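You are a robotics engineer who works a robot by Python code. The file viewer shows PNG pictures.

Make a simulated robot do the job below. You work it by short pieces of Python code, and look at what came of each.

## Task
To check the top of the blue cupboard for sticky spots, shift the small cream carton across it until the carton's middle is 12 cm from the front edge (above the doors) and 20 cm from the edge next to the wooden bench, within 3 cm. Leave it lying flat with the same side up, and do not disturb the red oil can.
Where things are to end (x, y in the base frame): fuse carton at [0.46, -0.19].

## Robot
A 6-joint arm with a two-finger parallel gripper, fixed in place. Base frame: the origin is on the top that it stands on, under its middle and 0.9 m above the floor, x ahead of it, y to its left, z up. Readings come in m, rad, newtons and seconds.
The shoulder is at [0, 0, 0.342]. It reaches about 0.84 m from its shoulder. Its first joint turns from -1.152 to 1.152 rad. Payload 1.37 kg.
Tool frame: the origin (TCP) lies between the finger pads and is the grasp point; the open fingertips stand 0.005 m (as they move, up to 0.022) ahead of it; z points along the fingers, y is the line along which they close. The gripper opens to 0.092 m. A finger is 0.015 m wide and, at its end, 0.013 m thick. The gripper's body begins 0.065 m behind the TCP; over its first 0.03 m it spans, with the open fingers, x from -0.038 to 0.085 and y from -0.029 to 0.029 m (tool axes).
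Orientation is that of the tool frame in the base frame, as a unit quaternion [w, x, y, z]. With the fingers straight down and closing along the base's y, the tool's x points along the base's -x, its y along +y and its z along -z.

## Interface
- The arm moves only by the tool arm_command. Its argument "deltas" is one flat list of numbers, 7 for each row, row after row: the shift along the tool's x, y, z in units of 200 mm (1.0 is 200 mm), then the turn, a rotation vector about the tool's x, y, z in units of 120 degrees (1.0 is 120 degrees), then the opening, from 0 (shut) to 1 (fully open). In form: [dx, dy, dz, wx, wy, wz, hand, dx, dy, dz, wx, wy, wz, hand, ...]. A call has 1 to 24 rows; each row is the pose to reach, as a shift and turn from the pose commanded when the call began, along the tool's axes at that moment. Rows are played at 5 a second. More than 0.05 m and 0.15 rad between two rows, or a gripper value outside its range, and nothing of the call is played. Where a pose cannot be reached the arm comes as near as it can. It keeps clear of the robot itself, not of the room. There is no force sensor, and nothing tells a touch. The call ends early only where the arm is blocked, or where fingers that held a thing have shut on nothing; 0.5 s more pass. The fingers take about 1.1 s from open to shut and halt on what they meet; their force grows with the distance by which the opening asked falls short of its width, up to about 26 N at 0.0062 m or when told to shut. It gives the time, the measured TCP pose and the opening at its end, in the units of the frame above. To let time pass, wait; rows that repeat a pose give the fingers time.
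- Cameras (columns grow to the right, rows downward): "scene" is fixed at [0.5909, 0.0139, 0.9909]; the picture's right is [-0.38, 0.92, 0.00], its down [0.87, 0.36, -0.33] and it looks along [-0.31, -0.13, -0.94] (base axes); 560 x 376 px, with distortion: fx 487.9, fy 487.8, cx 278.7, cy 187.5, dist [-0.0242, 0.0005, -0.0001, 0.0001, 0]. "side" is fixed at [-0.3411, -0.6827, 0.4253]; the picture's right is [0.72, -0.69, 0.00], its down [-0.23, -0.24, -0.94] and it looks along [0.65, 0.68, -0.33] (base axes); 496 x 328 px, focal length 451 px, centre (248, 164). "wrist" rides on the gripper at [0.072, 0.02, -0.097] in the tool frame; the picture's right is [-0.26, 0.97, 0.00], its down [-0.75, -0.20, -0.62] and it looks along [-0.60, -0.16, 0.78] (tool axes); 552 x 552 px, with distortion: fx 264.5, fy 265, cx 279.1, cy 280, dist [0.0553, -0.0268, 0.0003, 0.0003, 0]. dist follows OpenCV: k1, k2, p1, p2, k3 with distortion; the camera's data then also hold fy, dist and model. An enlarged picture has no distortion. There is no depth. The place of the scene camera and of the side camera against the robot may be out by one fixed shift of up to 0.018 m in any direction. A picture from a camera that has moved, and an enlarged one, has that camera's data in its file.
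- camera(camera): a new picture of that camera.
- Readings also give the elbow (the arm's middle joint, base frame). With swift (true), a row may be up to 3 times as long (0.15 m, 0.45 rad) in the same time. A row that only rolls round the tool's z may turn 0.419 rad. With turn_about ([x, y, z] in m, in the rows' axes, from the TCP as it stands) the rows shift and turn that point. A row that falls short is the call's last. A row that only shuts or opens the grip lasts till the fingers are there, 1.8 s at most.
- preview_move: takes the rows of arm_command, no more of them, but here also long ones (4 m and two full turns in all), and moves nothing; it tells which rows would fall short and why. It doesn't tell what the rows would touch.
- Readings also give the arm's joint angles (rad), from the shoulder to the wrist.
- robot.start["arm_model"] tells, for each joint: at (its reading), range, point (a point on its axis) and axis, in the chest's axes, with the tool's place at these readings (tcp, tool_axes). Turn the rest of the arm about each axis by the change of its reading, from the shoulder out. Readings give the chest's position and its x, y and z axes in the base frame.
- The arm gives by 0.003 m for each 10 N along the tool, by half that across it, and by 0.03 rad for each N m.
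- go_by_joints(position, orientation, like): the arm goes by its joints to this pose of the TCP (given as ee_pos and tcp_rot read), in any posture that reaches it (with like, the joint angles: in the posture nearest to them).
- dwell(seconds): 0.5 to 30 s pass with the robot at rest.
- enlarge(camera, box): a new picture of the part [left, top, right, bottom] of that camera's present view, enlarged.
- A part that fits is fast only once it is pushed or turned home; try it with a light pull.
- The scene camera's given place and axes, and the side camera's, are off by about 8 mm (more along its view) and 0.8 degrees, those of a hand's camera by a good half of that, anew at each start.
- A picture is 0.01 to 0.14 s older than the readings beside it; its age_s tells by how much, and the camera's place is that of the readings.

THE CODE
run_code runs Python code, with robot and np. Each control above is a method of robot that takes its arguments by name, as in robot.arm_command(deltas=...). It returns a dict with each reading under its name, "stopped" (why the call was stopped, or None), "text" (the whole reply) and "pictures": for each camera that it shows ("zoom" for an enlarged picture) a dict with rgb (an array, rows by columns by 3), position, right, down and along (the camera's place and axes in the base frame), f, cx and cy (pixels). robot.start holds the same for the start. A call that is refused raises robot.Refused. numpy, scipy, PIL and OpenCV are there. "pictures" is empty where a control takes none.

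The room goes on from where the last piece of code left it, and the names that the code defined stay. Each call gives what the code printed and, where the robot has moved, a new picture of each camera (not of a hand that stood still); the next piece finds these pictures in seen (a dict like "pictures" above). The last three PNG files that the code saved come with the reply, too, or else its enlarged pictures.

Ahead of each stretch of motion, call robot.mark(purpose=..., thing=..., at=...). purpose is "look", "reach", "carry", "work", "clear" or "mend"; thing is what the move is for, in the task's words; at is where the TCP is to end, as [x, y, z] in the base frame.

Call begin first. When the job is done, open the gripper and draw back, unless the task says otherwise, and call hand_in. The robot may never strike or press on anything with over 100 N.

Request:
begin()

```text
The code runs in /workdir/runs/start0.
time: 0.0
ee_pos: [0.2702, -0.3415, 0.2383]
tcp_rot: [0.0, 0.0, 1.0, 0.0]
finger_gap: 0.0922
joint angles: [0.901, 0.592, 0.0, 1.82, 0.0, 0.73, -0.901]
elbow: [0.1396, -0.1751, 0.6224]
chest position: [-0.0001, 0.0005, 0.3409]
chest axes: [[1.0, 0.0, 0.0], [0.0, 1.0, 0.0], [0.0, 0.0, 1.0]]
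at 0 s; pictures: scene, wrist, side
```

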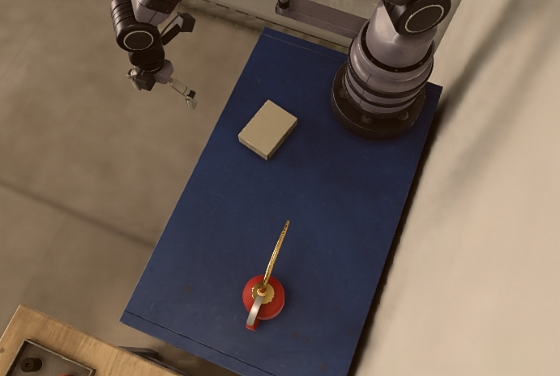

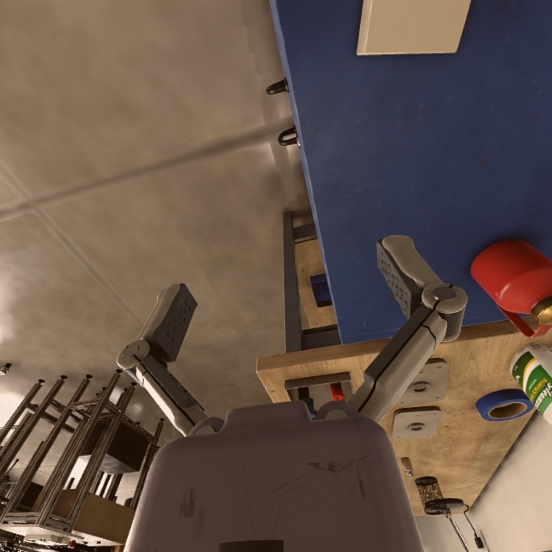

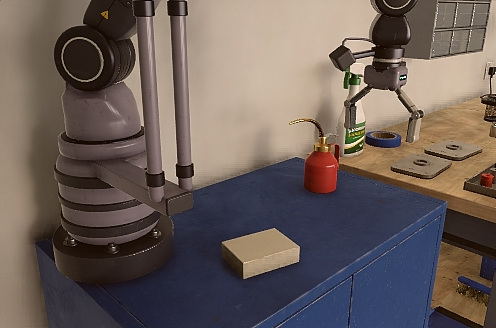

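```python
from PIL import Image
print(robot.start.keys())
print(robot.start['arm_model'])
for k,v in robot.start['pictures'].items():
    print(k,{a:b for a,b in v.items() if a!='rgb'})
z1=robot.enlarge(camera='scene',box=[225,90,315,170])['pictures']['zoom']
z2=robot.enlarge(camera='side',box=[210,215,310,290])['pictures']['zoom']
z3=robot.enlarge(camera='wrist',box=[340,0,490,100])['pictures']['zoom']
for i,z in enumerate([z1,z2,z3]):
    print(z['rgb'].shape,{a:b for a,b in z.items() if a!='rgb'})
    Image.fromarray(z['rgb']).save(f'z{i}.png')
```

```text
dict_keys(['stopped', 'text', 'time', 'ee_pos', 'tcp_rot', 'finger_gap', 'joint angles', 'elbow', 'chest position', 'chest axes', 'pictures', 'arm_model'])
{'at': [0.89989, 0.59184, 0.0, 1.8209, 0.0, 0.72902, -0.89989], 'range': [[-1.11701, 1.11701], [-1.46608, 2.05949], [0.0, 0.0], [0.03491, 2.56563], [-2.86234, 2.86234], [-2.00713, 2.00713], [-3.00197, 3.00197]], 'point': [[0.0, 0.0, -0.122], [0.0, 0.0, 0.0], [0.0373, -0.047, 0.0893], [0.14, -0.1764, 0.2805], [0.1915, -0.2412, 0.2336], [0.2708, -0.3412, 0.0907], [0.2707, -0.3412, 0.0227]], 'axis': [[0.0, 0.0, -1.0], [0.7833, 0.6216, 0.0], [0.0, 0.0, 0.0], [0.7833, 0.6216, 0.0], [0.4141, -0.5217, -0.7459], [0.7833, 0.6217, 0.0], [-0.0001, 0.0, -1.0]], 'slides': [False, False, False, False, False, False, False], 'tcp': [0.2707, -0.3412, -0.1033], 'tool_axes': [[-1.0, 0.0, 0.0001], [0.0, 1.0, 0.0], [-0.0001, 0.0, -1.0]]}
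scene {'position': array([0.5909, 0.0139, 0.9909]), 'right': array([-0.3802,  0.9249,  0.    ]), 'down': array([ 0.8715,  0.3582, -0.3348]), 'along': array([-0.3097, -0.1273, -0.9423]), 'f': 487.9, 'cx': 278.7, 'cy': 187.5, 'fy': 487.8, 'dist': array([-0.0242,  0.0005, -0.0001,  0.0001,  0.    ]), 'model': 'radial', 'age_s': 0.102}
wrist {'position': array([ 0.2002, -0.3229,  0.3358]), 'right': array([0.261 , 0.9654, 0.0012]), 'down': array([ 0.7529, -0.2044,  0.6256]), 'along': array([ 0.6042, -0.1624, -0.7801]), 'f': 264.5, 'cx': 279.1, 'cy': 280.0, 'fy': 265.0, 'dist': array([ 0.0553, -0.0268,  0.0003,  0.0003,  0.    ]), 'model': 'radial', 'age_s': 0.109}
side {'position': array([-0.3411, -0.6827,  0.4253]), 'right': array([ 0.7244, -0.6894,  0.    ]), 'down': array([-0.2301, -0.2418, -0.9427]), 'along': array([ 0.6499,  0.6829, -0.3337]), 'f': 450.6, 'cx': 248.0, 'cy': 164.0, 'age_s': 0.093}
(375, 560, 3) {'position': array([0.5909, 0.0139, 0.9909]), 'right': array([-0.3802,  0.9249,  0.    ]), 'down': array([ 0.8715,  0.3582, -0.3348]), 'along': array([-0.3097, -0.1273, -0.9423]), 'f': 2283.8, 'cx': 320.8, 'cy': 457.1, 'age_s': 0.102}
(328, 496, 3) {'position': array([-0.3411, -0.6827,  0.4253]), 'right': array([ 0.7244, -0.6894,  0.    ]), 'down': array([-0.2301, -0.2418, -0.9427]), 'along': array([ 0.6499,  0.6829, -0.3337]), 'f': 1970.6, 'cx': 195.5, 'cy': -223.0, 'age_s': 0.093}
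(552, 552, 3) {'position': array([ 0.2002, -0.3229,  0.3358]), 'right': array([0.261 , 0.9654, 0.0012]), 'down': array([ 0.7529, -0.2044,  0.6256]), 'along': array([ 0.6042, -0.1624, -0.7801]), 'f': 985.8, 'cx': -220.7, 'cy': 1061.3, 'age_s': 0.109}
at 0 s; pictures: z0.png, z1.png, z2.png
```

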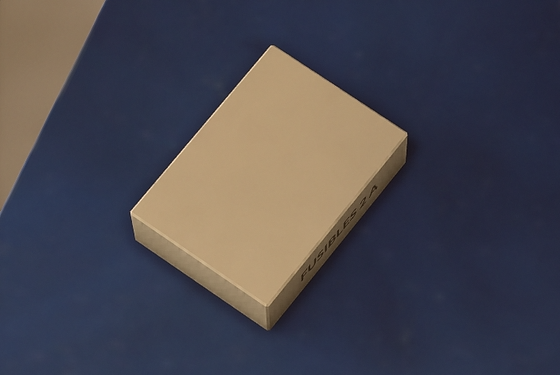

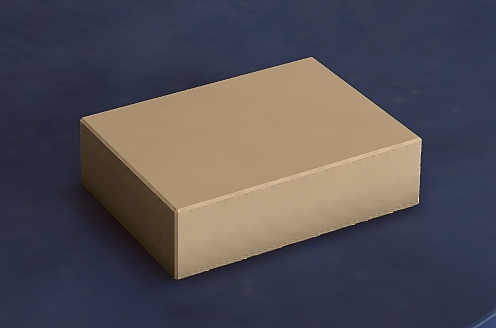

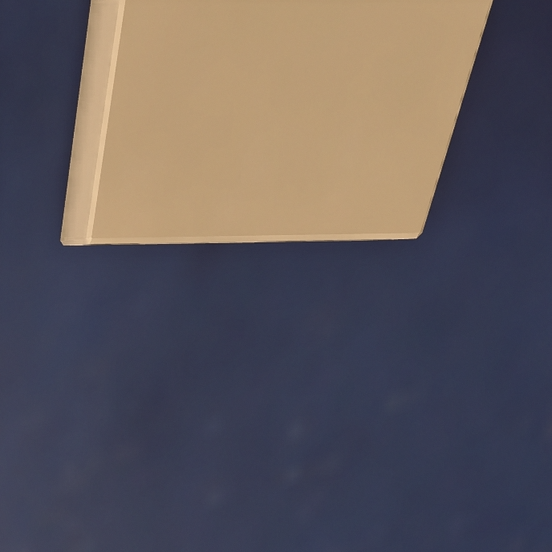

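```python
import cv2
def ray(c,u,v):
    K=np.array([[c['f'],0,c['cx']],[0,c.get('fy',c['f']),c['cy']],[0,0,1.]])
    d=np.array(c['dist']) if 'dist' in c else np.zeros(5)
    x,y=cv2.undistortPoints(np.array([[[u,v]]],float),K,d)[0,0]
    r=x*c['right']+y*c['down']+c['along']
    return np.array(c['position']),r/np.linalg.norm(r)
def onz(c,u,v,z=0):
    o,r=ray(c,u,v); return o+r*(z-o[2])/r[2]
def tri(obs):
    A=np.zeros((3,3));b=np.zeros(3)
    for c,u,v in obs:
        o,r=ray(c,u,v);M=np.eye(3)-np.outer(r,r);A+=M;b+=M@o
    p=np.linalg.solve(A,b)
    return p,[np.linalg.norm(np.cross(p-ray(c,u,v)[0],ray(c,u,v)[1])) for c,u,v in obs]
np.set_printoptions(precision=4,suppress=True)
S=robot.start['pictures']
# top corners
sc={'nf':(273,45),'nb':(407,133),'fb':(268,306),'ff':(131,211)}
sd={'nf':(177,210),'nb':(80,119),'fb':(312,57),'ff':(421,139)}
wr={'ff':(90,241),'fb':(420,236)}
for k in sc:
    print(k,tri([(z1,*sc[k]),(z2,*sd[k])]))
    if k in wr: print('   3',tri([(z1,*sc[k]),(z2,*sd[k]),(z3,*wr[k])]))
for h in [0.025,0.03,0.035]:
    print(h)
    for k in sc: print(k,onz(z1,*sc[k],h),onz(z2,*sd[k],h), onz(z3,*wr[k],h) if k in wr else '')
print('bottom',onz(z1,135,240),onz(z1,268,330),onz(z1,406,162))
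print('bottom side',onz(z2,176,279),onz(z2,419,203),onz(z2,81,183))
print('bottom wrist',onz(z3,61,243))
print('cupboard scene',[onz(S['scene'],*p) for p in [(120,321),(265,28),(442,86),(351,375),(240,375)]])
print('cupboard side',[onz(S['side'],*p) for p in [(446,202),(297,157),(35,242),(258,327)]])
print('cupboard wrist',[onz(S['wrist'],*p) for p in [(341,344),(277,0),(500,321)]])
print('can',onz(S['scene'],263,298,0.05),onz(S['side'],320,188,0))
```

```text
nf (array([ 0.0915, -0.2169,  0.0301]), [np.float64(0.0008938422394756967), np.float64(0.0008938422394757173)])
nb (array([ 0.1102, -0.1402,  0.0297]), [np.float64(0.0004009101189587646), np.float64(0.00040091011895877944)])
fb (array([ 0.217 , -0.1671,  0.0294]), [np.float64(0.0012008202709374502), np.float64(0.0012008202709374717)])
   3 (array([ 0.2239, -0.1679,  0.0286]), [np.float64(0.007693388826342342), np.float64(0.004291231680385785), np.float64(0.011262159302611851)])
ff (array([ 0.1972, -0.2447,  0.0296]), [np.float64(0.0013976215516457876), np.float64(0.0013976215516458097)])
   3 (array([ 0.2042, -0.2452,  0.0291]), [np.float64(0.007828879172185133), np.float64(0.004045497636219284), np.float64(0.010931250617456633)])
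0.025
nf [ 0.0882 -0.2175  0.025 ] [ 0.0975 -0.2118  0.025 ] 
nb [ 0.1076 -0.1407  0.025 ] [ 0.1157 -0.1343  0.025 ] 
fb [ 0.2145 -0.1671  0.025 ] [ 0.2239 -0.1624  0.025 ] [ 0.2344 -0.1712  0.025 ]
ff [ 0.1944 -0.2449  0.025 ] [ 0.2042 -0.2408  0.025 ] [ 0.2145 -0.2483  0.025 ]
0.03
nf [ 0.0908 -0.2163  0.03  ] [ 0.092  -0.2177  0.03  ] 
nb [ 0.1101 -0.1399  0.03  ] [ 0.11   -0.1411  0.03  ] 
fb [ 0.2164 -0.1661  0.03  ] [ 0.2168 -0.1689  0.03  ] [ 0.2339 -0.1736  0.03  ]
ff [ 0.1964 -0.2435  0.03  ] [ 0.1974 -0.2463  0.03  ] [ 0.2143 -0.2495  0.03  ]
0.035
nf [ 0.0934 -0.2151  0.035 ] [ 0.0865 -0.2236  0.035 ] 
nb [ 0.1126 -0.1391  0.035 ] [ 0.1043 -0.148   0.035 ] 
fb [ 0.2184 -0.1652  0.035 ] [ 0.2098 -0.1754  0.035 ] [ 0.2333 -0.176   0.035 ]
ff [ 0.1985 -0.2422  0.035 ] [ 0.1906 -0.2518  0.035 ] [ 0.2141 -0.2507  0.035 ]
bottom [ 0.1973 -0.2436  0.    ] [ 0.2161 -0.167   0.    ] [ 0.1098 -0.1394  0.    ]
bottom side [ 0.0918 -0.2172  0.    ] [ 0.1988 -0.2456  0.    ] [ 0.1104 -0.1404  0.    ]
bottom wrist [ 0.2141 -0.2497  0.    ]
cupboard scene [array([ 0.6428, -0.3032,  0.    ]), array([-0.105 , -0.3084,  0.    ]), array([-0.1127,  0.1372,  0.    ]), array([0.5633, 0.1513, 0.    ]), array([ 0.6435, -0.0441,  0.    ])]
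cupboard side [array([ 0.6355, -0.3126,  0.    ]), array([0.635 , 0.1327, 0.    ]), array([-0.112 ,  0.1449,  0.    ]), array([ 0.0262, -0.317 , -0.    ])]
cupboard wrist [array([ 0.6512, -0.3159,  0.    ]), array([ 0.1596, -0.3135,  0.    ]), array([ 0.6562, -0.0324,  0.    ])]
can [ 0.4987 -0.0562  0.05  ] [ 0.4935 -0.0625  0.    ]
at 0 s; pictures: none, as the robot has not moved
```

```python
from scipy.spatial.transform import Rotation as Rot, Slerp
a=robot.enlarge(camera='scene',box=[240,0,460,150])['pictures']['zoom']
b=robot.enlarge(camera='side',box=[20,110,280,300])['pictures']['zoom']
c=robot.enlarge(camera='side',box=[290,20,470,160])['pictures']['zoom']
for i,z in enumerate([a,b,c]): Image.fromarray(z['rgb']).save(f'z{i}.png')
def q2R(q): return Rot.from_quat([q[1],q[2],q[3],q[0]])
R0=q2R(robot.start['tcp_rot']); P0=np.array(robot.start['ee_pos'])
def rows(Pc,Rc,wps):
    out=[]
    for p,R,h in wps:
        out+=list(Rc.inv().apply(np.array(p)-Pc)/0.2)+list((Rc.inv()*R).as_rotvec()/np.radians(120))+[h]
    return [float(x) for x in out]
Ry=Rot.from_euler('z',-14.5,degrees=True)*R0
for p in [(0.17,-0.195,0.02),(0.095,-0.176,0.06),(0.095,-0.176,0.02),(0.11,-0.18,0.02),(0.46,-0.19,0.02)]:
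    print(p,robot.preview_move(deltas=rows(P0,R0,[(p,Ry,1.0)]))['text'])
```

```text
(0.17, -0.195, 0.02) every row is in reach
(0.095, -0.176, 0.06) would fall short: row 1 (row 1: joint 3 at its end (1 is at the shoulder); short by 0.063 m and 0.052 rad; no clear posture reaches the last pose from here; it does with the tool turned by [0.07, 0.262, 0.0] rad about the base axes)
(0.095, -0.176, 0.02) would fall short: row 1 (row 1: joint 3 at its end (1 is at the shoulder); short by 0.046 m and 0.035 rad; no clear posture reaches the last pose from here; it does with the tool turned by [0.07, 0.262, 0.0] rad about the base axes)
(0.11, -0.18, 0.02) would fall short: row 1 (row 1: joint 3 at its end (1 is at the shoulder); short by 0.02 m and 0.017 rad; no clear posture reaches the last pose from here; it does with the tool turned by [-0.14, 0.227, 0.0] rad about the base axes)
(0.46, -0.19, 0.02) every row is in reach
at 0 s; pictures: scene, wrist, side, z0.png, z1.png, z2.png
```

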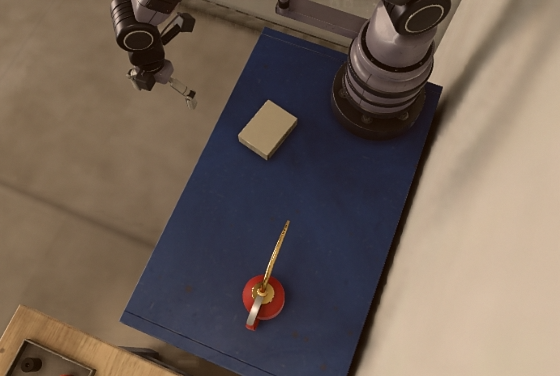

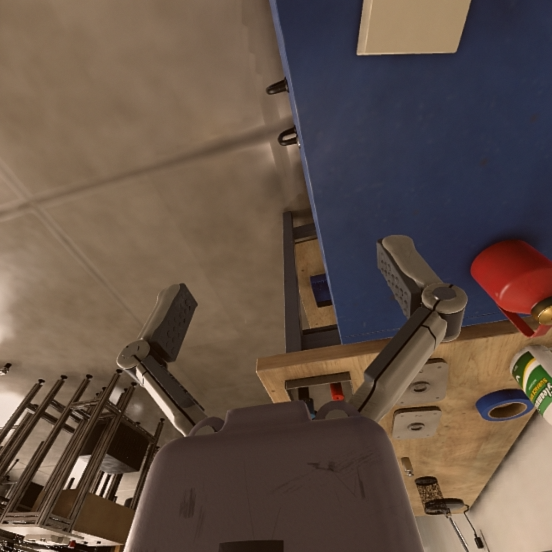

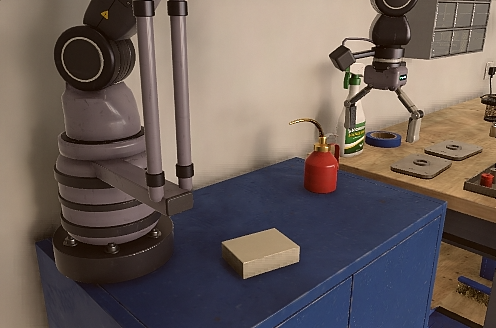

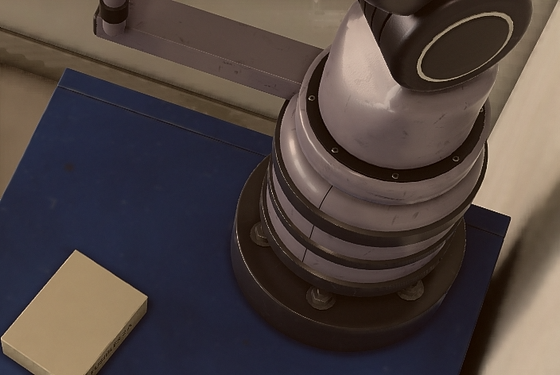

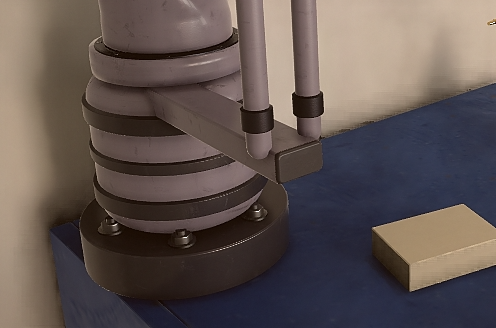

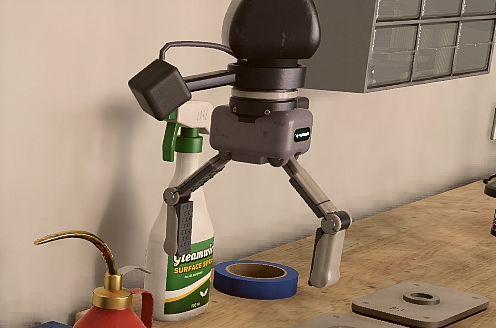

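```python
def Rt(yaw,lean): return Rot.from_euler('z',yaw,degrees=True)*Rot.from_euler('y',lean,degrees=True)*R0
def sm(t): return t*t*(3-2*t)
Pc,Rc=P0.copy(),R0
H=0.42
P1=np.array([0.113,-0.180,0.078]); R1=Rt(-14.5,17)
sl=Slerp([0,1],Rot.concatenate([Rc,R1]))
ctrl=np.array([0.150,-0.205,0.170])
N=12; w=[]
for i in range(1,N+1):
    s=sm(i/N)
    w.append(((1-s)**2*Pc+2*s*(1-s)*ctrl+s*s*P1, sl(min(1,s*1.15)), 1+(H-1)*min(1,i/8)))
d=rows(Pc,Rc,w)
pv=robot.preview_move(deltas=d)['text']; print(pv)
if 'every row' in pv:
    robot.mark(purpose='reach',thing='small cream carton',at=[0.098,-0.176,0.028])
    r=robot.arm_command(deltas=d); print(r['text']); Pc,Rc=P1,R1
```

```text
every row is in reach
time: 2.8
ee_pos: [0.1124, -0.1773, 0.0781]
tcp_rot: [-0.145, 0.123, 0.982, 0.017]
finger_gap: 0.0392
joint angles: [0.853, 0.887, 0.0, 2.512, -1.653, 0.166, 1.072]
elbow: [0.1945, -0.2243, 0.5438]
joints allow a turn about the tool's z of: [2.094, -4.014]
chest position: [-0.0001, 0.0005, 0.3409]
chest axes: [[1.0, 0.0, 0.0], [0.0, 1.0, 0.0], [0.0, 0.0, 1.0]]
at 3 s; pictures: scene, wrist, side
```

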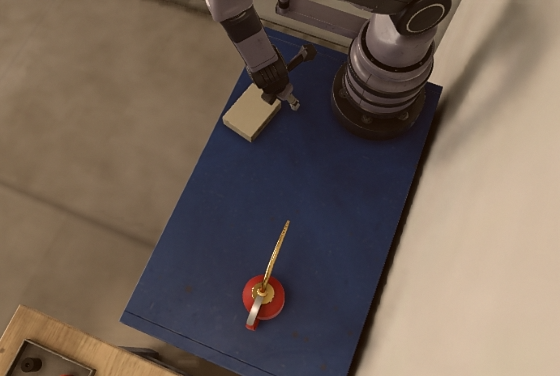

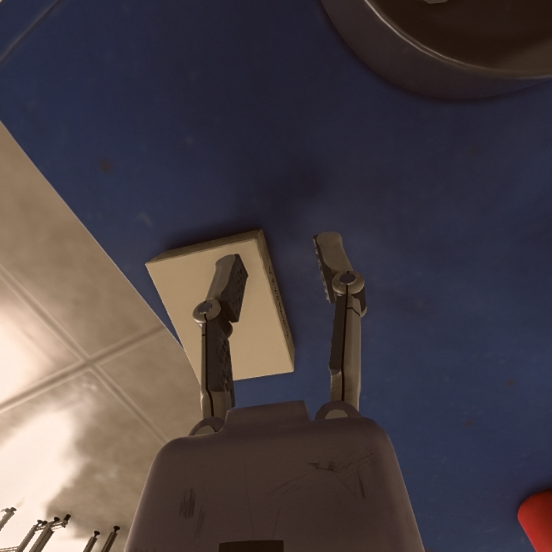

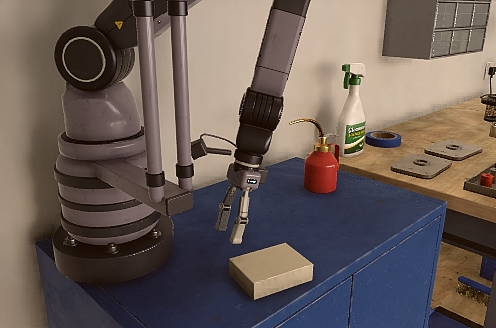

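```python
z1=robot.enlarge(camera='scene',box=[210,65,320,150])['pictures']['zoom']
z2=robot.enlarge(camera='side',box=[190,195,340,310])['pictures']['zoom']
z3=robot.enlarge(camera='wrist',box=[130,190,370,430])['pictures']['zoom']
for i,z in enumerate([z1,z2,z3]):
    print(z['rgb'].shape,{a:b for a,b in z.items() if a!='rgb'})
    Image.fromarray(z['rgb']).save(f'z{i}.png')
```

```text
(375, 560, 3) {'position': array([0.5909, 0.0139, 0.9909]), 'right': array([-0.3802,  0.9249,  0.    ]), 'down': array([ 0.8715,  0.3582, -0.3348]), 'along': array([-0.3097, -0.1273, -0.9423]), 'f': 2148.8, 'cx': 340.4, 'cy': 540.7, 'age_s': 0.101}
(328, 496, 3) {'position': array([-0.3411, -0.6827,  0.4253]), 'right': array([ 0.7244, -0.6894,  0.    ]), 'down': array([-0.2301, -0.2418, -0.9427]), 'along': array([ 0.6499,  0.6829, -0.3337]), 'f': 1285.2, 'cx': 199.5, 'cy': -88.4, 'age_s': 0.092}
(552, 552, 3) {'position': array([ 0.0798, -0.1499,  0.1919]), 'right': array([ 0.4824,  0.8726, -0.0767]), 'down': array([ 0.8224, -0.421 ,  0.3827]), 'along': array([ 0.3016, -0.2477, -0.9207]), 'f': 615.5, 'cx': 341.9, 'cy': 208.2, 'age_s': 0.108}
at 3 s; pictures: z0.png, z1.png, z2.png
```

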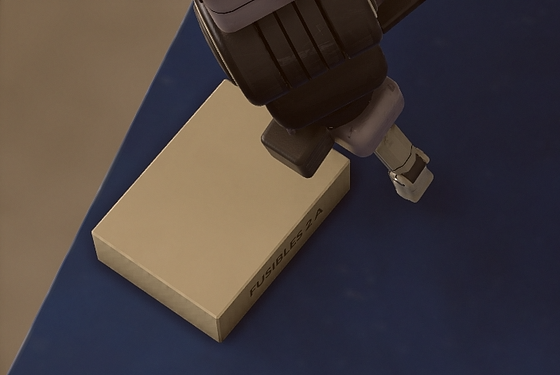

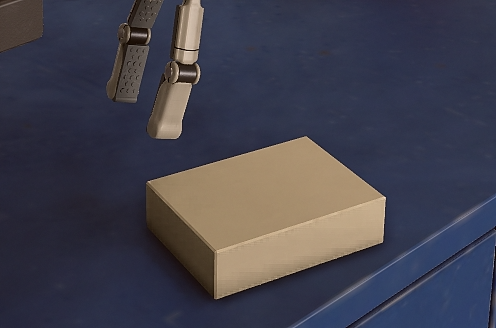

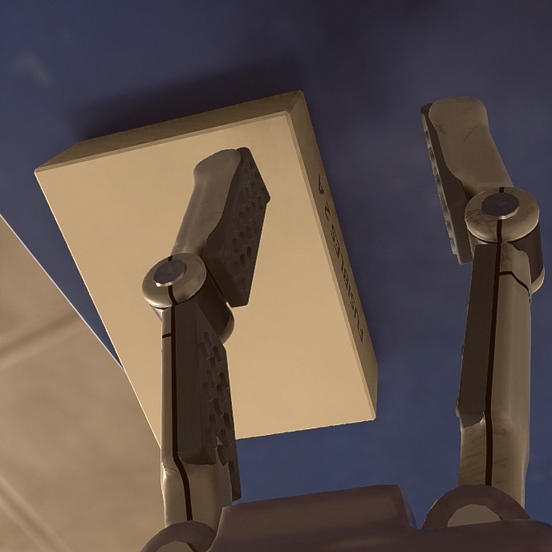

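```python
sc={'nf':(226,79),'nb':(350,160),'fb':(218,318),'ff':(92,232)}
sd={'nf':(216,252),'nb':(146,182),'fb':(306,136),'ff':(385,197)}
wr={'nf':(35,172),'nb':(291,112),'fb':(373,419)}
for k in sc:
    print(k,tri([(z1,*sc[k]),(z2,*sd[k])])[0],onz(z1,*sc[k],.03),onz(z2,*sd[k],.03), onz(z3,*wr[k],.03) if k in wr else '')
print('wrist bottom nb',onz(z3,301,91),'nf',onz(z3,82,140))
print('edge',onz(z3,0,214),onz(z3,120,366))
def proj(c,p):
    d=np.array(p)-c['position']; return np.array([c['cx']+c['f']*(d@c['right'])/(d@c['along']),c['cy']+c['f']*(d@c['down'])/(d@c['along'])])
Pm=np.array(r['ee_pos']);Rm=q2R(r['tcp_rot'])
for sy in (1,-1):
  for zz in (0.012,0.018):
    p=Pm+Rm.apply([0,sy*0.026,zz]); print(sy,zz,p,proj(z1,p),proj(z2,p),proj(z3,p))
print('left tip',tri([(z1,413,190),(z2,121,99)]))
print(r['joint angles'])
```

```text
nf [ 0.0648 -0.2671  0.0289] [ 0.0646 -0.266   0.03  ] [ 0.0643 -0.2694  0.03  ] [ 0.0821 -0.2676  0.03  ]
nb [ 0.0841 -0.1899  0.0291] [ 0.084  -0.1892  0.03  ] [ 0.0834 -0.1918  0.03  ] [ 0.1019 -0.1921  0.03  ]
fb [ 0.1908 -0.2173  0.029 ] [ 0.1903 -0.216   0.03  ] [ 0.1902 -0.2198  0.03  ] [ 0.2038 -0.2209  0.03  ]
ff [ 0.1713 -0.2947  0.0289] [ 0.1708 -0.2931  0.03  ] [ 0.1709 -0.2971  0.03  ] 
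wrist bottom nb [ 0.1017 -0.1937  0.    ] nf [ 0.0812 -0.2673  0.    ]
edge [ 0.0889 -0.3115  0.    ] [ 0.1615 -0.3117  0.    ]
1 0.012 [ 0.1154 -0.1513  0.0666] [398.2949 201.5014] [140.7118  84.1677] [466.5044 120.2145]
1 0.018 [ 0.1138 -0.1509  0.0608] [400.0714 204.6548] [138.3183  93.3134] [462.0145 105.728 ]
-1 0.012 [ 0.1026 -0.2017  0.0667] [312.2662 144.9267] [181.7325 120.4018] [229.9484 174.676 ]
-1 0.018 [ 0.1009 -0.2013  0.0609] [314.5048 148.3647] [179.1386 130.0235] [233.6558 159.248 ]
left tip (array([ 0.103 , -0.1479,  0.0597]), [np.float64(0.00041610781115255076), np.float64(0.00041610781115260356)])
[0.853, 0.887, 0.0, 2.512, -1.653, 0.166, 1.072]
at 3 s; pictures: none, as the robot has not moved
```

```python
from scipy.optimize import least_squares
am=robot.start['arm_model']; CH=np.array(robot.start['chest position'])
def fk(q):
    p=np.array(am['tcp']);Rm=np.array(am['tool_axes']).T
    for j in range(6,-1,-1):
        if j==2: continue
        A=Rot.from_rotvec(np.array(am['axis'][j])*(q[j]-am['at'][j])).as_matrix();o=np.array(am['point'][j])
        p=o+A@(p-o);Rm=A@Rm
    return p+CH,Rot.from_matrix(Rm)
def ik(p,R,q0):
    def f(x):
        a,b=fk(np.insert(x,2,0)); return np.r_[a-p,0.2*(b.inv()*R).as_rotvec()]
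    return np.insert(least_squares(f,np.delete(q0,2)).x,2,0)
print(fk(np.array(r['joint angles']))[0])
C0=np.array([0.143,-0.2435]); th0=-14.5
def u(th): return np.array([np.cos(np.radians(th)),np.sin(np.radians(th))])
ZP=0.028
P2=np.r_[C0-u(th0)*(0.055+0.019),ZP]; R2=Rt(th0,18)
print(P2)
c1=np.r_[P2[:2]+0.2*(P1[:2]-P2[:2]),0.078]; c2=np.r_[P2[:2],0.070]
sl=Slerp([0,1],Rot.concatenate([Rc,R2]))
w=[];N=7
for i in range(1,N+1):
    s=sm(i/N); w.append(((1-s)**3*Pc+3*s*(1-s)**2*c1+3*s*s*(1-s)*c2+s**3*P2,sl(s),H))
q=np.array(r['joint angles'])
for p,R,h in w:
    q=ik(p,R,q); tip=p+R.apply([-0.0075,-0.026,0.02]); print(p,q,'tip z %.3f gap %.3f'%(tip[2],(C0-tip[:2])@u(th0)-0.055))
print(robot.preview_move(deltas=rows(Pc,Rc,w))['text'])
w_desc=w
def path(C,thf,L,beta=3,n=400):
    ss=np.linspace(0,L,n);out=[np.array(C)]
    for a,b in zip(ss[:-1],ss[1:]): out.append(out[-1]+(b-a)*u(thf((a+b)/2)+beta))
    return ss,np.array(out)
thf=lambda s: th0+(10-th0)*np.sin(min(1,s/0.10)*np.pi/2)
ss,cs=path(C0,thf,0.325); print(cs[-1],cs[:,1].min())
for i in range(0,400,25):
    th=thf(ss[i]); lean=18-13*sm(min(1,ss[i]/0.14))
    p=np.r_[cs[i]-u(th)*0.063,ZP]; q=ik(p,Rt(th,lean),q); print('%.3f %.1f %.1f'%(ss[i],th,lean),cs[i],p,q)
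```

```text
[ 0.1133 -0.1778  0.0778]
[ 0.0714 -0.225   0.028 ]
[ 0.1077 -0.1857  0.0779] [ 0.8886  0.8858  0.      2.5006 -1.5851  0.1752  0.9711] tip z 0.057 gap -0.008
[ 0.096  -0.1984  0.0769] [ 0.9527  0.8886  0.      2.4879 -1.5823  0.1917  0.9053] tip z 0.056 gap 0.001
[ 0.0843 -0.211   0.0727] [ 1.0148  0.9025  0.      2.4678 -1.5974  0.208   0.8596] tip z 0.051 gap 0.009
[ 0.0762 -0.2197  0.0634] [ 1.0552  0.9349  0.      2.4441 -1.6606  0.2203  0.8846] tip z 0.042 gap 0.014
[ 0.0725 -0.2238  0.0492] [ 1.0731  0.9843  0.      2.4188 -1.7672  0.2301  0.9769] tip z 0.028 gap 0.017
[ 0.0714 -0.2249  0.0347] [ 1.0772  1.0341  0.      2.3955 -1.8685  0.239   1.0775] tip z 0.013 gap 0.018
[ 0.0714 -0.225   0.028 ] [ 1.0771  1.0567  0.      2.3848 -1.9107  0.2431  1.1213] tip z 0.007 gap 0.018
every row is in reach
[ 0.4611 -0.1858] -0.24654775595320808
0.000 -14.5 18.0 [ 0.143  -0.2435] [ 0.082  -0.2277  0.028 ] [ 1.0483  1.0522  0.      2.3597 -1.7729  0.2273  1.0079]
0.020 -6.8 17.3 [ 0.1632 -0.2462] [ 0.1006 -0.2387  0.028 ] [ 1.0005  1.0443  0.      2.3219 -1.6954  0.233   0.8396]
0.041 0.1 15.3 [ 0.1835 -0.2463] [ 0.1205 -0.2464  0.028 ] [ 0.9625  1.0357  0.      2.2957 -1.725   0.222   0.7813]
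0.061 5.6 12.7 [ 0.2038 -0.2442] [ 0.1411 -0.2503  0.028 ] [ 0.9307  1.0274  0.      2.2756 -1.8005  0.1952  0.788 ]
0.081 9.0 9.9 [ 0.2238 -0.2405] [ 0.1616 -0.2503  0.028 ] [ 0.9007  1.0207  0.      2.2579 -1.8952  0.1591  0.8483]
0.102 10.0 7.4 [ 0.2437 -0.236 ] [ 0.1816 -0.2469  0.028 ] [ 0.8675  1.0163  0.      2.2406 -1.9914  0.1219  0.9557]
0.122 10.0 5.6 [ 0.2635 -0.2314] [ 0.2015 -0.2423  0.028 ] [ 0.8279  1.0143  0.      2.2183 -2.0065  0.0907  1.0078]
0.143 10.0 5.0 [ 0.2833 -0.2268] [ 0.2213 -0.2378  0.028 ] [ 0.7798  1.0147  0.      2.185  -1.674   0.0717  0.7218]
0.163 10.0 5.0 [ 0.3032 -0.2222] [ 0.2411 -0.2332  0.028 ] [ 0.7298  1.0171  0.      2.1438 -1.1011  0.077   0.1974]
0.183 10.0 5.0 [ 0.323  -0.2177] [ 0.261  -0.2286  0.028 ] [ 0.6832  1.0211  0.      2.0989 -0.6975  0.1029 -0.161 ]
0.204 10.0 5.0 [ 0.3429 -0.2131] [ 0.2808 -0.224   0.028 ] [ 0.6399  1.0267  0.      2.0506 -0.473   0.1396 -0.3435]
0.224 10.0 5.0 [ 0.3627 -0.2085] [ 0.3007 -0.2194  0.028 ] [ 0.5995  1.0342  0.      1.9987 -0.3439  0.1817 -0.4335]
0.244 10.0 5.0 [ 0.3825 -0.2039] [ 0.3205 -0.2149  0.028 ] [ 0.5619  1.0437  0.      1.9434 -0.2632  0.2269 -0.4778]
0.265 10.0 5.0 [ 0.4024 -0.1993] [ 0.3403 -0.2103  0.028 ] [ 0.5269  1.0553  0.      1.8846 -0.2091  0.2743 -0.4981]
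0.285 10.0 5.0 [ 0.4222 -0.1948] [ 0.3602 -0.2057  0.028 ] [ 0.4944  1.0691  0.      1.8221 -0.1708  0.3235 -0.505 ]
0.305 10.0 5.0 [ 0.4421 -0.1902] [ 0.38   -0.2011  0.028 ] [ 0.4641  1.0852  0.      1.7558 -0.1425  0.3743 -0.504 ]
at 3 s; pictures: scene, wrist, side
```

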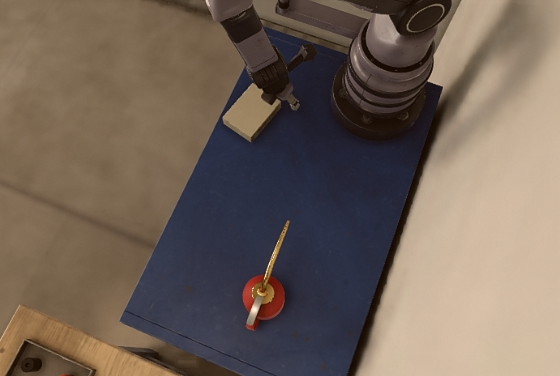

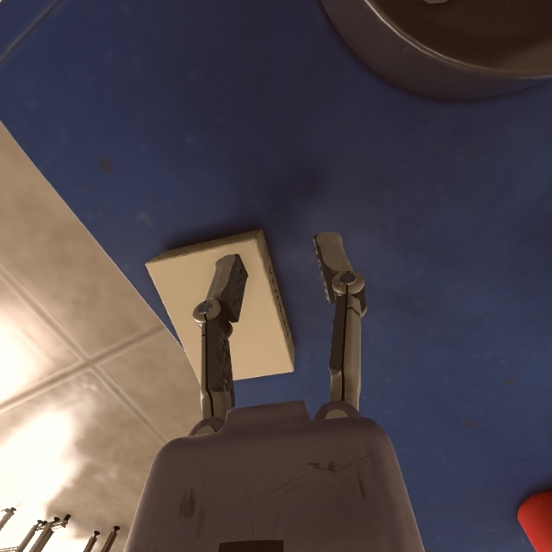

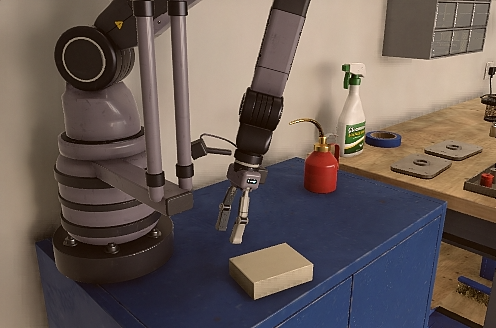

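```python
za=robot.enlarge(camera='scene',box=[240,0,460,150])['pictures']['zoom']
zb=robot.enlarge(camera='side',box=[20,110,280,300])['pictures']['zoom']
OFF=np.array([0.015,-0.001,0])
print('bracket corner',tri([(za,95,10),(zb,321,141)]),tri([(za,95,30),(zb,321,167)]))
print('bracket edge near base',onz(za,295,82,0.18))
print('camera box',tri([(seen['scene'],308,51),(seen['side'],197,149)]), seen['wrist']['position'])
cb=tri([(seen['scene'],308,51),(seen['side'],197,149)])[0]+OFF
cbt=Rm.inv().apply(cb-Pm);print(cbt,'at P2',P2+R2.apply(cbt))
q=np.array(r['joint angles'])
for i in range(0,400,25):
    th=thf(ss[i]); p=np.r_[cs[i]-u(th)*0.063,ZP]; q=ik(p,Rt(th,18),q); print('%.3f %.1f'%(ss[i],th),q)
```

```text
bracket corner (array([-0.0266, -0.2468,  0.1996]), [np.float64(0.0012984800856632884), np.float64(0.0012984800856633409)]) (array([-0.026 , -0.2459,  0.1776]), [np.float64(0.0004476870563213735), np.float64(0.00044768705632136673)])
bracket edge near base [-0.0386 -0.0773  0.18  ]
camera box (array([ 0.0623, -0.1438,  0.2134]), [np.float64(6.591133510145069e-06), np.float64(6.591133510190334e-06)]) [ 0.0798 -0.1499  0.1919]
[ 0.0794  0.0225 -0.1175] at P2 [ 0.0391 -0.1933  0.1643]
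0.000 -14.5 [ 1.0483  1.0522  0.      2.3597 -1.7729  0.2273  1.0079]
0.020 -6.8 [ 0.9942  1.0462  0.      2.3156 -1.6313  0.2402  0.7823]
0.041 0.1 [ 0.9392  1.0428  0.      2.2748 -1.5199  0.253   0.6009]
0.061 5.6 [ 0.8841  1.0411  0.      2.2368 -1.4122  0.2633  0.4488]
0.081 9.0 [ 0.8298  1.0408  0.      2.2    -1.2854  0.272   0.3122]
0.102 10.0 [ 0.7775  1.0417  0.      2.1621 -1.1262  0.2827  0.1821]
0.122 10.0 [ 0.7282  1.044   0.      2.1208 -0.9611  0.3005  0.0612]
0.143 10.0 [ 0.6822  1.0477  0.      2.076  -0.8163  0.3263 -0.0425]
0.163 10.0 [ 0.6392  1.0532  0.      2.0275 -0.6942  0.3587 -0.1265]
0.183 10.0 [ 0.5992  1.0606  0.      1.9756 -0.5935  0.3964 -0.1919]
0.204 10.0 [ 0.5619  1.0699  0.      1.92   -0.5111  0.4382 -0.2417]
0.224 10.0 [ 0.5272  1.0814  0.      1.8609 -0.4436  0.4833 -0.2788]
0.244 10.0 [ 0.4948  1.0951  0.      1.7981 -0.3882  0.5312 -0.3061]
0.265 10.0 [ 0.4647  1.1111  0.      1.7313 -0.3423  0.5815 -0.326 ]
0.285 10.0 [ 0.4366  1.1297  0.      1.6603 -0.3039  0.634  -0.3403]
0.305 10.0 [ 0.4105  1.151   0.      1.5847 -0.2717  0.6889 -0.3503]
at 3 s; pictures: 022_zoom.png, 023_zoom.png
```

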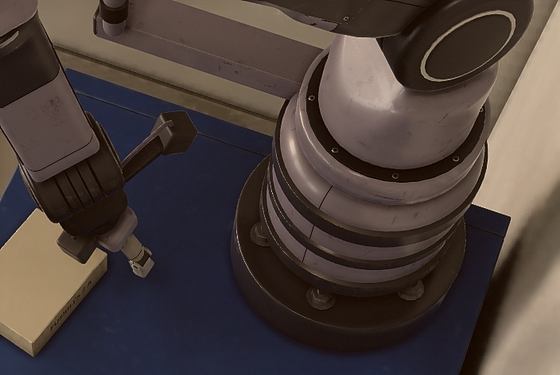

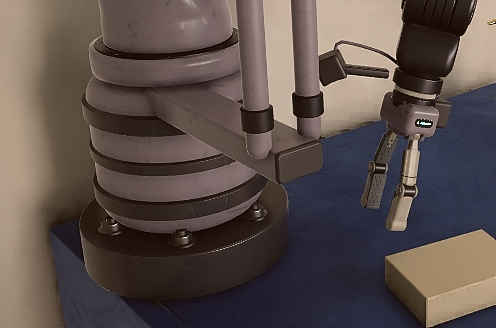

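```python
robot.mark(purpose='reach',thing='small cream carton',at=[float(x) for x in P2])
r=robot.arm_command(deltas=rows(Pc,Rc,w_desc)); print(r['text']); Pc,Rc=P2,R2
```

```text
time: 4.6
ee_pos: [0.0722, -0.223, 0.0276]
tcp_rot: [-0.154, 0.123, 0.98, 0.018]
finger_gap: 0.0392
joint angles: [1.072, 1.061, 0.0, 2.391, -1.965, 0.246, 1.178]
elbow: [0.156, -0.288, 0.4898]
joints allow a turn about the tool's z of: [1.92, -4.189]
chest position: [-0.0001, 0.0005, 0.3409]
chest axes: [[1.0, 0.0, 0.0], [0.0, 1.0, 0.0], [0.0, 0.0, 1.0]]
at 5 s; pictures: scene, wrist, side
```

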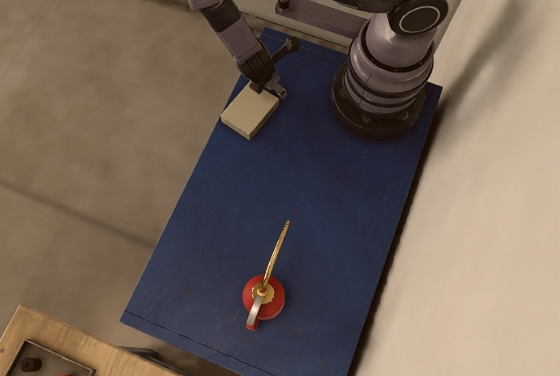

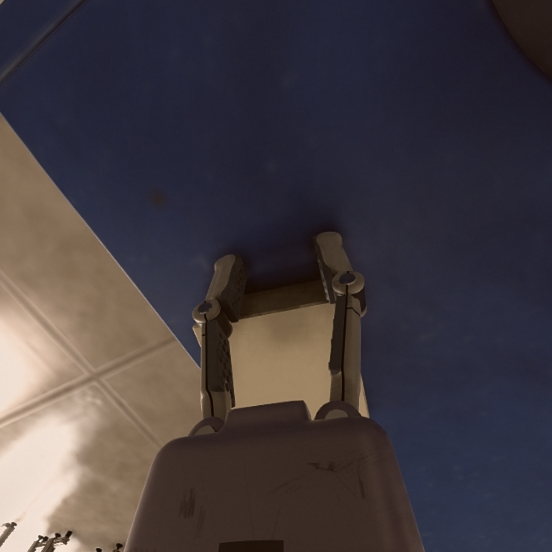

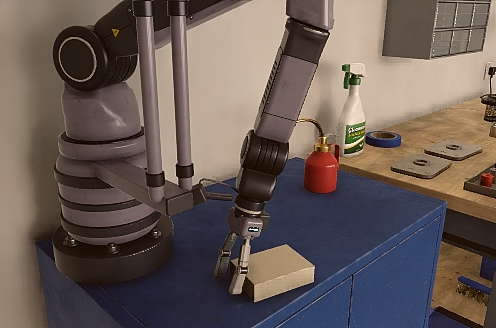

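```python
z1=robot.enlarge(camera='scene',box=[210,65,320,150])['pictures']['zoom']
z2=robot.enlarge(camera='side',box=[190,195,340,310])['pictures']['zoom']
z3=robot.enlarge(camera='wrist',box=[160,200,400,440])['pictures']['zoom']
for i,z in enumerate([z1,z2,z3]):
    Image.fromarray(z['rgb']).save(f'z{i}.png')
```

```text
at 5 s; pictures: z0.png, z1.png, z2.png
```

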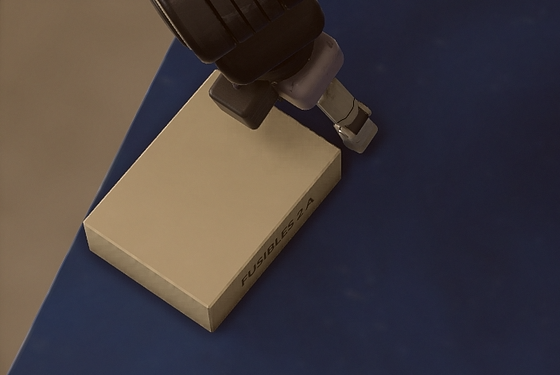

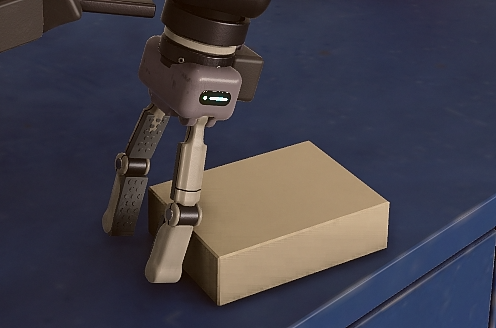

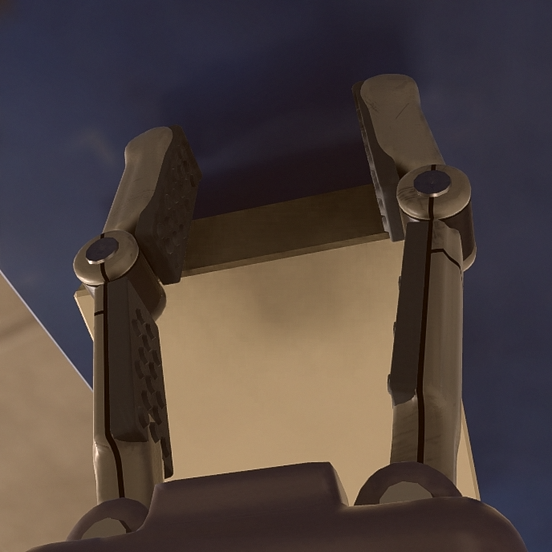

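```python
sc={'nf':(217,69),'nb':(341,150),'fb':(209,308),'ff':(83,222)}
sd={'nf':(219,258),'nb':(148,187),'fb':(309,141),'ff':(389,202)}
pts={k:tri([(z1,*sc[k]),(z2,*sd[k])])[0] for k in sc}
print(pts); Cn=np.mean(list(pts.values()),0)+OFF; print(Cn)
print('wrist nf',onz(z3,76,296,.03),'top edge',onz(z3,185,276,.03),onz(z3,385,238,.03),'bottom edge',onz(z3,197,219),onz(z3,372,184))
Pm=np.array(r['ee_pos']);Rm=q2R(r['tcp_rot'])
print('left tip',tri([(z1,360,141),(z2,117,230)])[0],Pm+Rm.apply([0,0.026,0.018]))
dv=Pm[:2]-Cn[:2];print('TCP in carton frame',dv@u(th0),dv@u(th0+90))
```

```text
{'nf': array([ 0.0614, -0.2733,  0.0298]), 'nb': array([ 0.0807, -0.196 ,  0.0298]), 'fb': array([ 0.1874, -0.2233,  0.0292]), 'ff': array([ 0.168 , -0.3007,  0.0297])}
[ 0.1394 -0.2493  0.0296]
wrist nf [ 0.0776 -0.2756  0.03  ] top edge [ 0.084  -0.2514  0.03  ] [ 0.0944 -0.2105  0.03  ] bottom edge [ 0.083  -0.2548  0.    ] [ 0.0944 -0.2112  0.    ]
left tip [ 0.0603 -0.1929  0.0087] [ 0.0733 -0.1965  0.0104]
TCP in carton frame -0.07163195876829805 0.008641195724798234
at 5 s; pictures: none, as the robot has not moved
```

```python
C0=np.array([0.139,-0.2502]); G=np.array([0.46,-0.19])
def mk(te): return lambda s: th0+(te-th0)*np.sin(min(1,s/0.10)*np.pi/2)
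sol=least_squares(lambda x: path(C0,mk(x[0]),x[1])[1][-1]-G,[10,0.325],x_scale=[10,0.1]).x; print(sol)
thf=mk(sol[0]); ss,cs=path(C0,thf,sol[1])
def pose(s):
    th=thf(s); c=np.array([np.interp(s,ss,cs[:,0]),np.interp(s,ss,cs[:,1])])
    return np.r_[c-u(th)*0.0635-u(th+90)*0.001,ZP],Rt(th,18),H
w=[(np.r_[C0-u(th0)*0.069+u(th0+90)*0.001,ZP],R2,H)]
for s in [0.001,0.009,0.019,0.030,0.042,0.055,0.069,0.084,0.099,0.114,0.129,0.142,0.150]: w.append(pose(s))
d=rows(Pc,Rc,w)
pv=robot.preview_move(deltas=d)['text']; print(pv)
if 'every row' in pv:
    robot.mark(purpose='work',thing='small cream carton',at=[float(x) for x in pose(sol[1])[0]])
    r=robot.arm_command(deltas=d); print(r['text']); Pc,Rc=w[-1][0],w[-1][1]; print(Pc)
z1=robot.enlarge(camera='scene',box=[180,110,310,215])['pictures']['zoom']
z2=robot.enlarge(camera='side',box=[250,180,400,290])['pictures']['zoom']
for i,z in enumerate([z1,z2]):
    Image.fromarray(z['rgb']).save(f'z{i}.png')
```

```text
[10.3482  0.3283]
every row is in reach
time: 8.0
ee_pos: [0.2261, -0.2428, 0.0275]
tcp_rot: [-0.157, -0.089, 0.983, -0.016]
finger_gap: 0.0392
joint angles: [0.684, 1.052, 0.0, 2.056, -0.798, 0.34, -0.072]
elbow: [0.2546, -0.2021, 0.4916]
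joints allow a turn about the tool's z of: [2.967, -2.967]
chest position: [-0.0001, 0.0005, 0.3409]
chest axes: [[1.0, 0.0, 0.0], [0.0, 1.0, 0.0], [0.0, 0.0, 1.0]]
[ 0.2242 -0.2436  0.028 ]
at 8 s; pictures: scene, wrist, side, z0.png, z1.png
```

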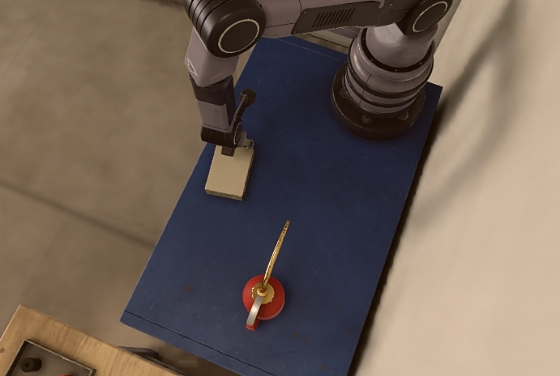

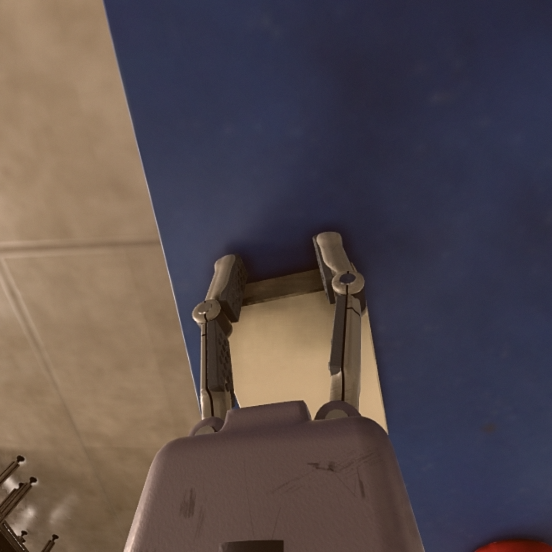

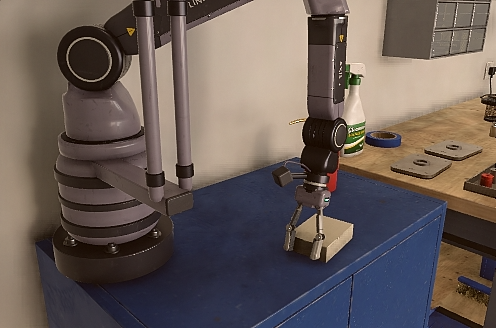

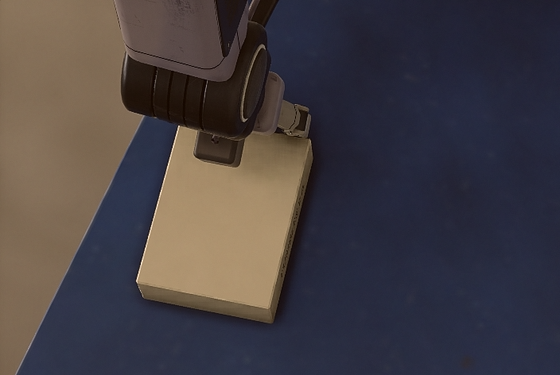

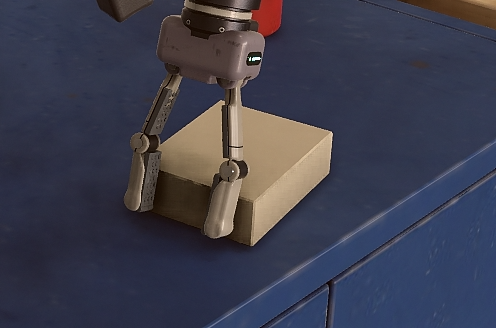

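```python
ff=tri([(z1,136,282),(z2,332,132)])[0]; fb=tri([(z1,270,308),(z2,221,100)])[0]
nb=onz(z1,310,140,0.0296); nf=onz(z2,253,201,0.0296)
print(ff,fb,nb,nf)
Cn=(ff+fb+nb+nf)/4+OFF; print(Cn,np.degrees(np.arctan2(*(fb-ff)[1::-1]))-90)
Pm=np.array(r['ee_pos']);dv=Pm[:2]-Cn[:2];print('TCP in carton frame',dv@u(sol[0]),dv@u(sol[0]+90))
e1=robot.enlarge(camera='scene',box=[100,260,270,375])['pictures']['zoom']
e2=robot.enlarge(camera='side',box=[340,150,480,250])['pictures']['zoom']
for i,z in enumerate([e1,e2]):
    Image.fromarray(z['rgb']).save(f'z{i}.png')
```

```text
[ 0.3373 -0.2594  0.0289] [ 0.3226 -0.1807  0.0291] [ 0.2147 -0.1997  0.0296] [ 0.2303 -0.2795  0.0296]
[ 0.2912 -0.2309  0.0293] 10.589629674648876
TCP in carton frame -0.06620688692617005 -5.709730418508164e-05
at 8 s; pictures: z0.png, z1.png
```

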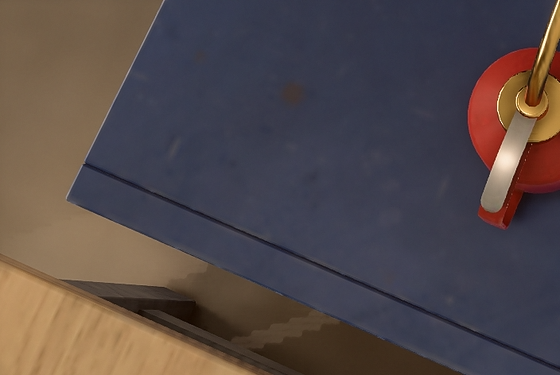

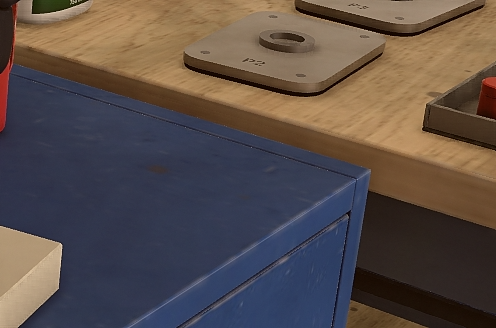

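```python
corner=tri([(e1,67,201),(e2,370,170)])[0]; print('corner',corner+OFF,'goal by edges',corner[:2]+OFF[:2]+[-0.2,0.12])
Gf=np.array([0.459,-0.19])
Pe=np.r_[Gf-u(sol[0])*0.065-[0.001,0.0005],ZP]
N=12
v=np.array([0.4,0.75,1,1,1,1,1,1,1,0.9,0.6,0.3]); fr=np.cumsum(v)/v.sum()
w=[(Pc+(Pe-Pc)*f,Rc,H) for f in fr]
d=rows(Pc,Rc,w)
pv=robot.preview_move(deltas=d)['text']; print(pv)
if 'every row' in pv:
    robot.mark(purpose='work',thing='small cream carton',at=[float(x) for x in Pe])
    r=robot.arm_command(deltas=d); print(r['text']); Pc=Pe; print(Pc)
z1=robot.enlarge(camera='scene',box=[140,185,300,310])['pictures']['zoom']
z2=robot.enlarge(camera='side',box=[290,150,440,260])['pictures']['zoom']
for i,z in enumerate([z1,z2]):
    Image.fromarray(z['rgb']).save(f'z{i}.png')
```

```text
corner [ 0.6612 -0.3093 -0.0048] goal by edges [ 0.4612 -0.1893]
every row is in reach
time: 10.6
ee_pos: [0.3944, -0.2038, 0.0283]
tcp_rot: [-0.158, -0.089, 0.983, -0.016]
finger_gap: 0.0392
joint angles: [0.4, 1.173, 0.0, 1.515, -0.26, 0.737, -0.361]
elbow: [0.3156, -0.1315, 0.4542]
joints allow a turn about the tool's z of: [3.316, -2.618]
chest position: [-0.0001, 0.0005, 0.3409]
chest axes: [[1.0, 0.0, 0.0], [0.0, 1.0, 0.0], [0.0, 0.0, 1.0]]
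[ 0.3941 -0.2022  0.028 ]
at 11 s; pictures: scene, wrist, side, z0.png, z1.png
```

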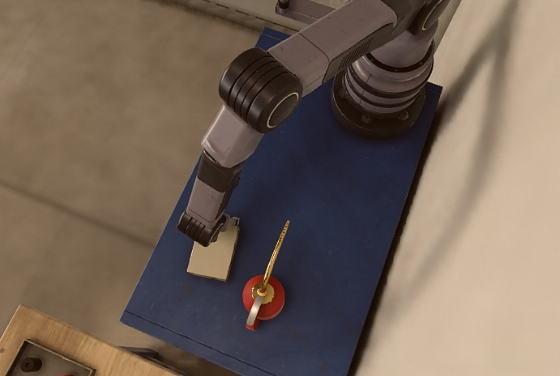

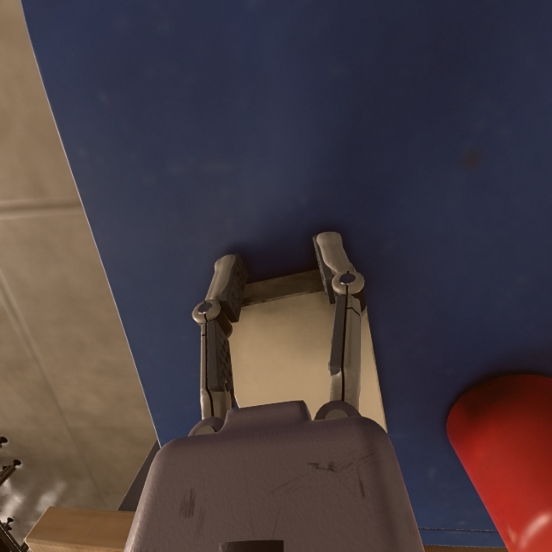

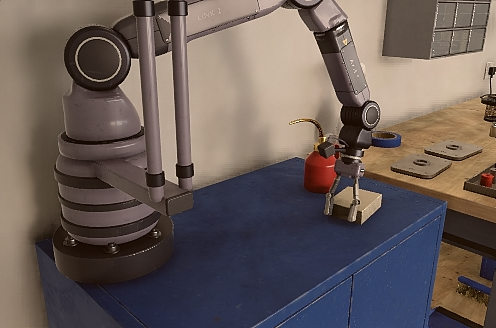

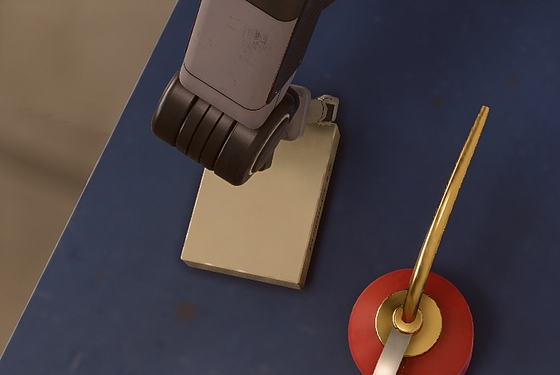

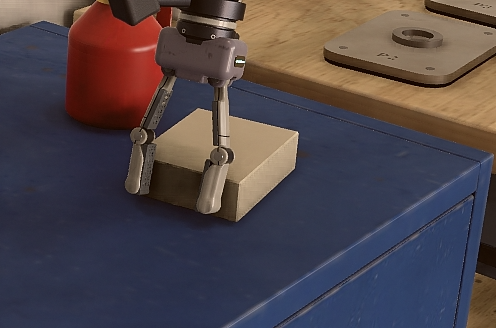

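```python
ff=tri([(z1,181,258),(z2,298,132)])[0]; fb=tri([(z1,299,283),(z2,197,108)])[0]
h=(ff[2]+fb[2])/2
nb=onz(z1,336,124,h); nf=onz(z2,239,183,h)
Cn=(ff+fb+nb+nf)/4; print(ff,fb,nb,nf,'\ncentre',Cn+OFF,'from edges',Cn-corner)
if np.linalg.norm((Cn+OFF)[:2]-G)<0.012:
    b=np.r_[u(sol[0]),0]
    Pf=Pc-0.075*b+[0,0,0.13]; ctrl=Pc-0.04*b+[0,0,0.02]
    N=8;w=[]
    for i in range(1,N+1):
        s=sm(i/N); w.append(((1-s)**2*Pc+2*s*(1-s)*ctrl+s*s*Pf,Rc,H+(1-H)*np.clip((i-2)/5,0,1)))
    robot.mark(purpose='clear',thing='small cream carton',at=[float(x) for x in Pf])
    r=robot.arm_command(deltas=rows(Pc,Rc,w)); print(r['text']); Pc=Pf
z1=robot.enlarge(camera='scene',box=[140,185,300,310])['pictures']['zoom']
z2=robot.enlarge(camera='side',box=[290,150,440,260])['pictures']['zoom']
for i,z in enumerate([z1,z2]):
    Image.fromarray(z['rgb']).save(f'z{i}.png')
```

```text
[ 0.5068 -0.2193  0.0282] [ 0.4921 -0.1402  0.0282] [ 0.3834 -0.1599  0.0282] [ 0.4011 -0.2395  0.0282] 
centre [ 0.4609 -0.1907  0.0282] from edges [-0.2003  0.1186  0.033 ]
time: 12.6
ee_pos: [0.3201, -0.2142, 0.1578]
tcp_rot: [-0.156, -0.09, 0.984, -0.012]
finger_gap: 0.0922
joint angles: [0.494, 0.775, 0.0, 1.88, -0.278, 0.757, -0.447]
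elbow: [0.2408, -0.1258, 0.5784]
joints allow a turn about the tool's z of: [3.316, -2.443]
chest position: [-0.0001, 0.0005, 0.3409]
chest axes: [[1.0, 0.0, 0.0], [0.0, 1.0, 0.0], [0.0, 0.0, 1.0]]
at 13 s; pictures: scene, wrist, side, z0.png, z1.png
```

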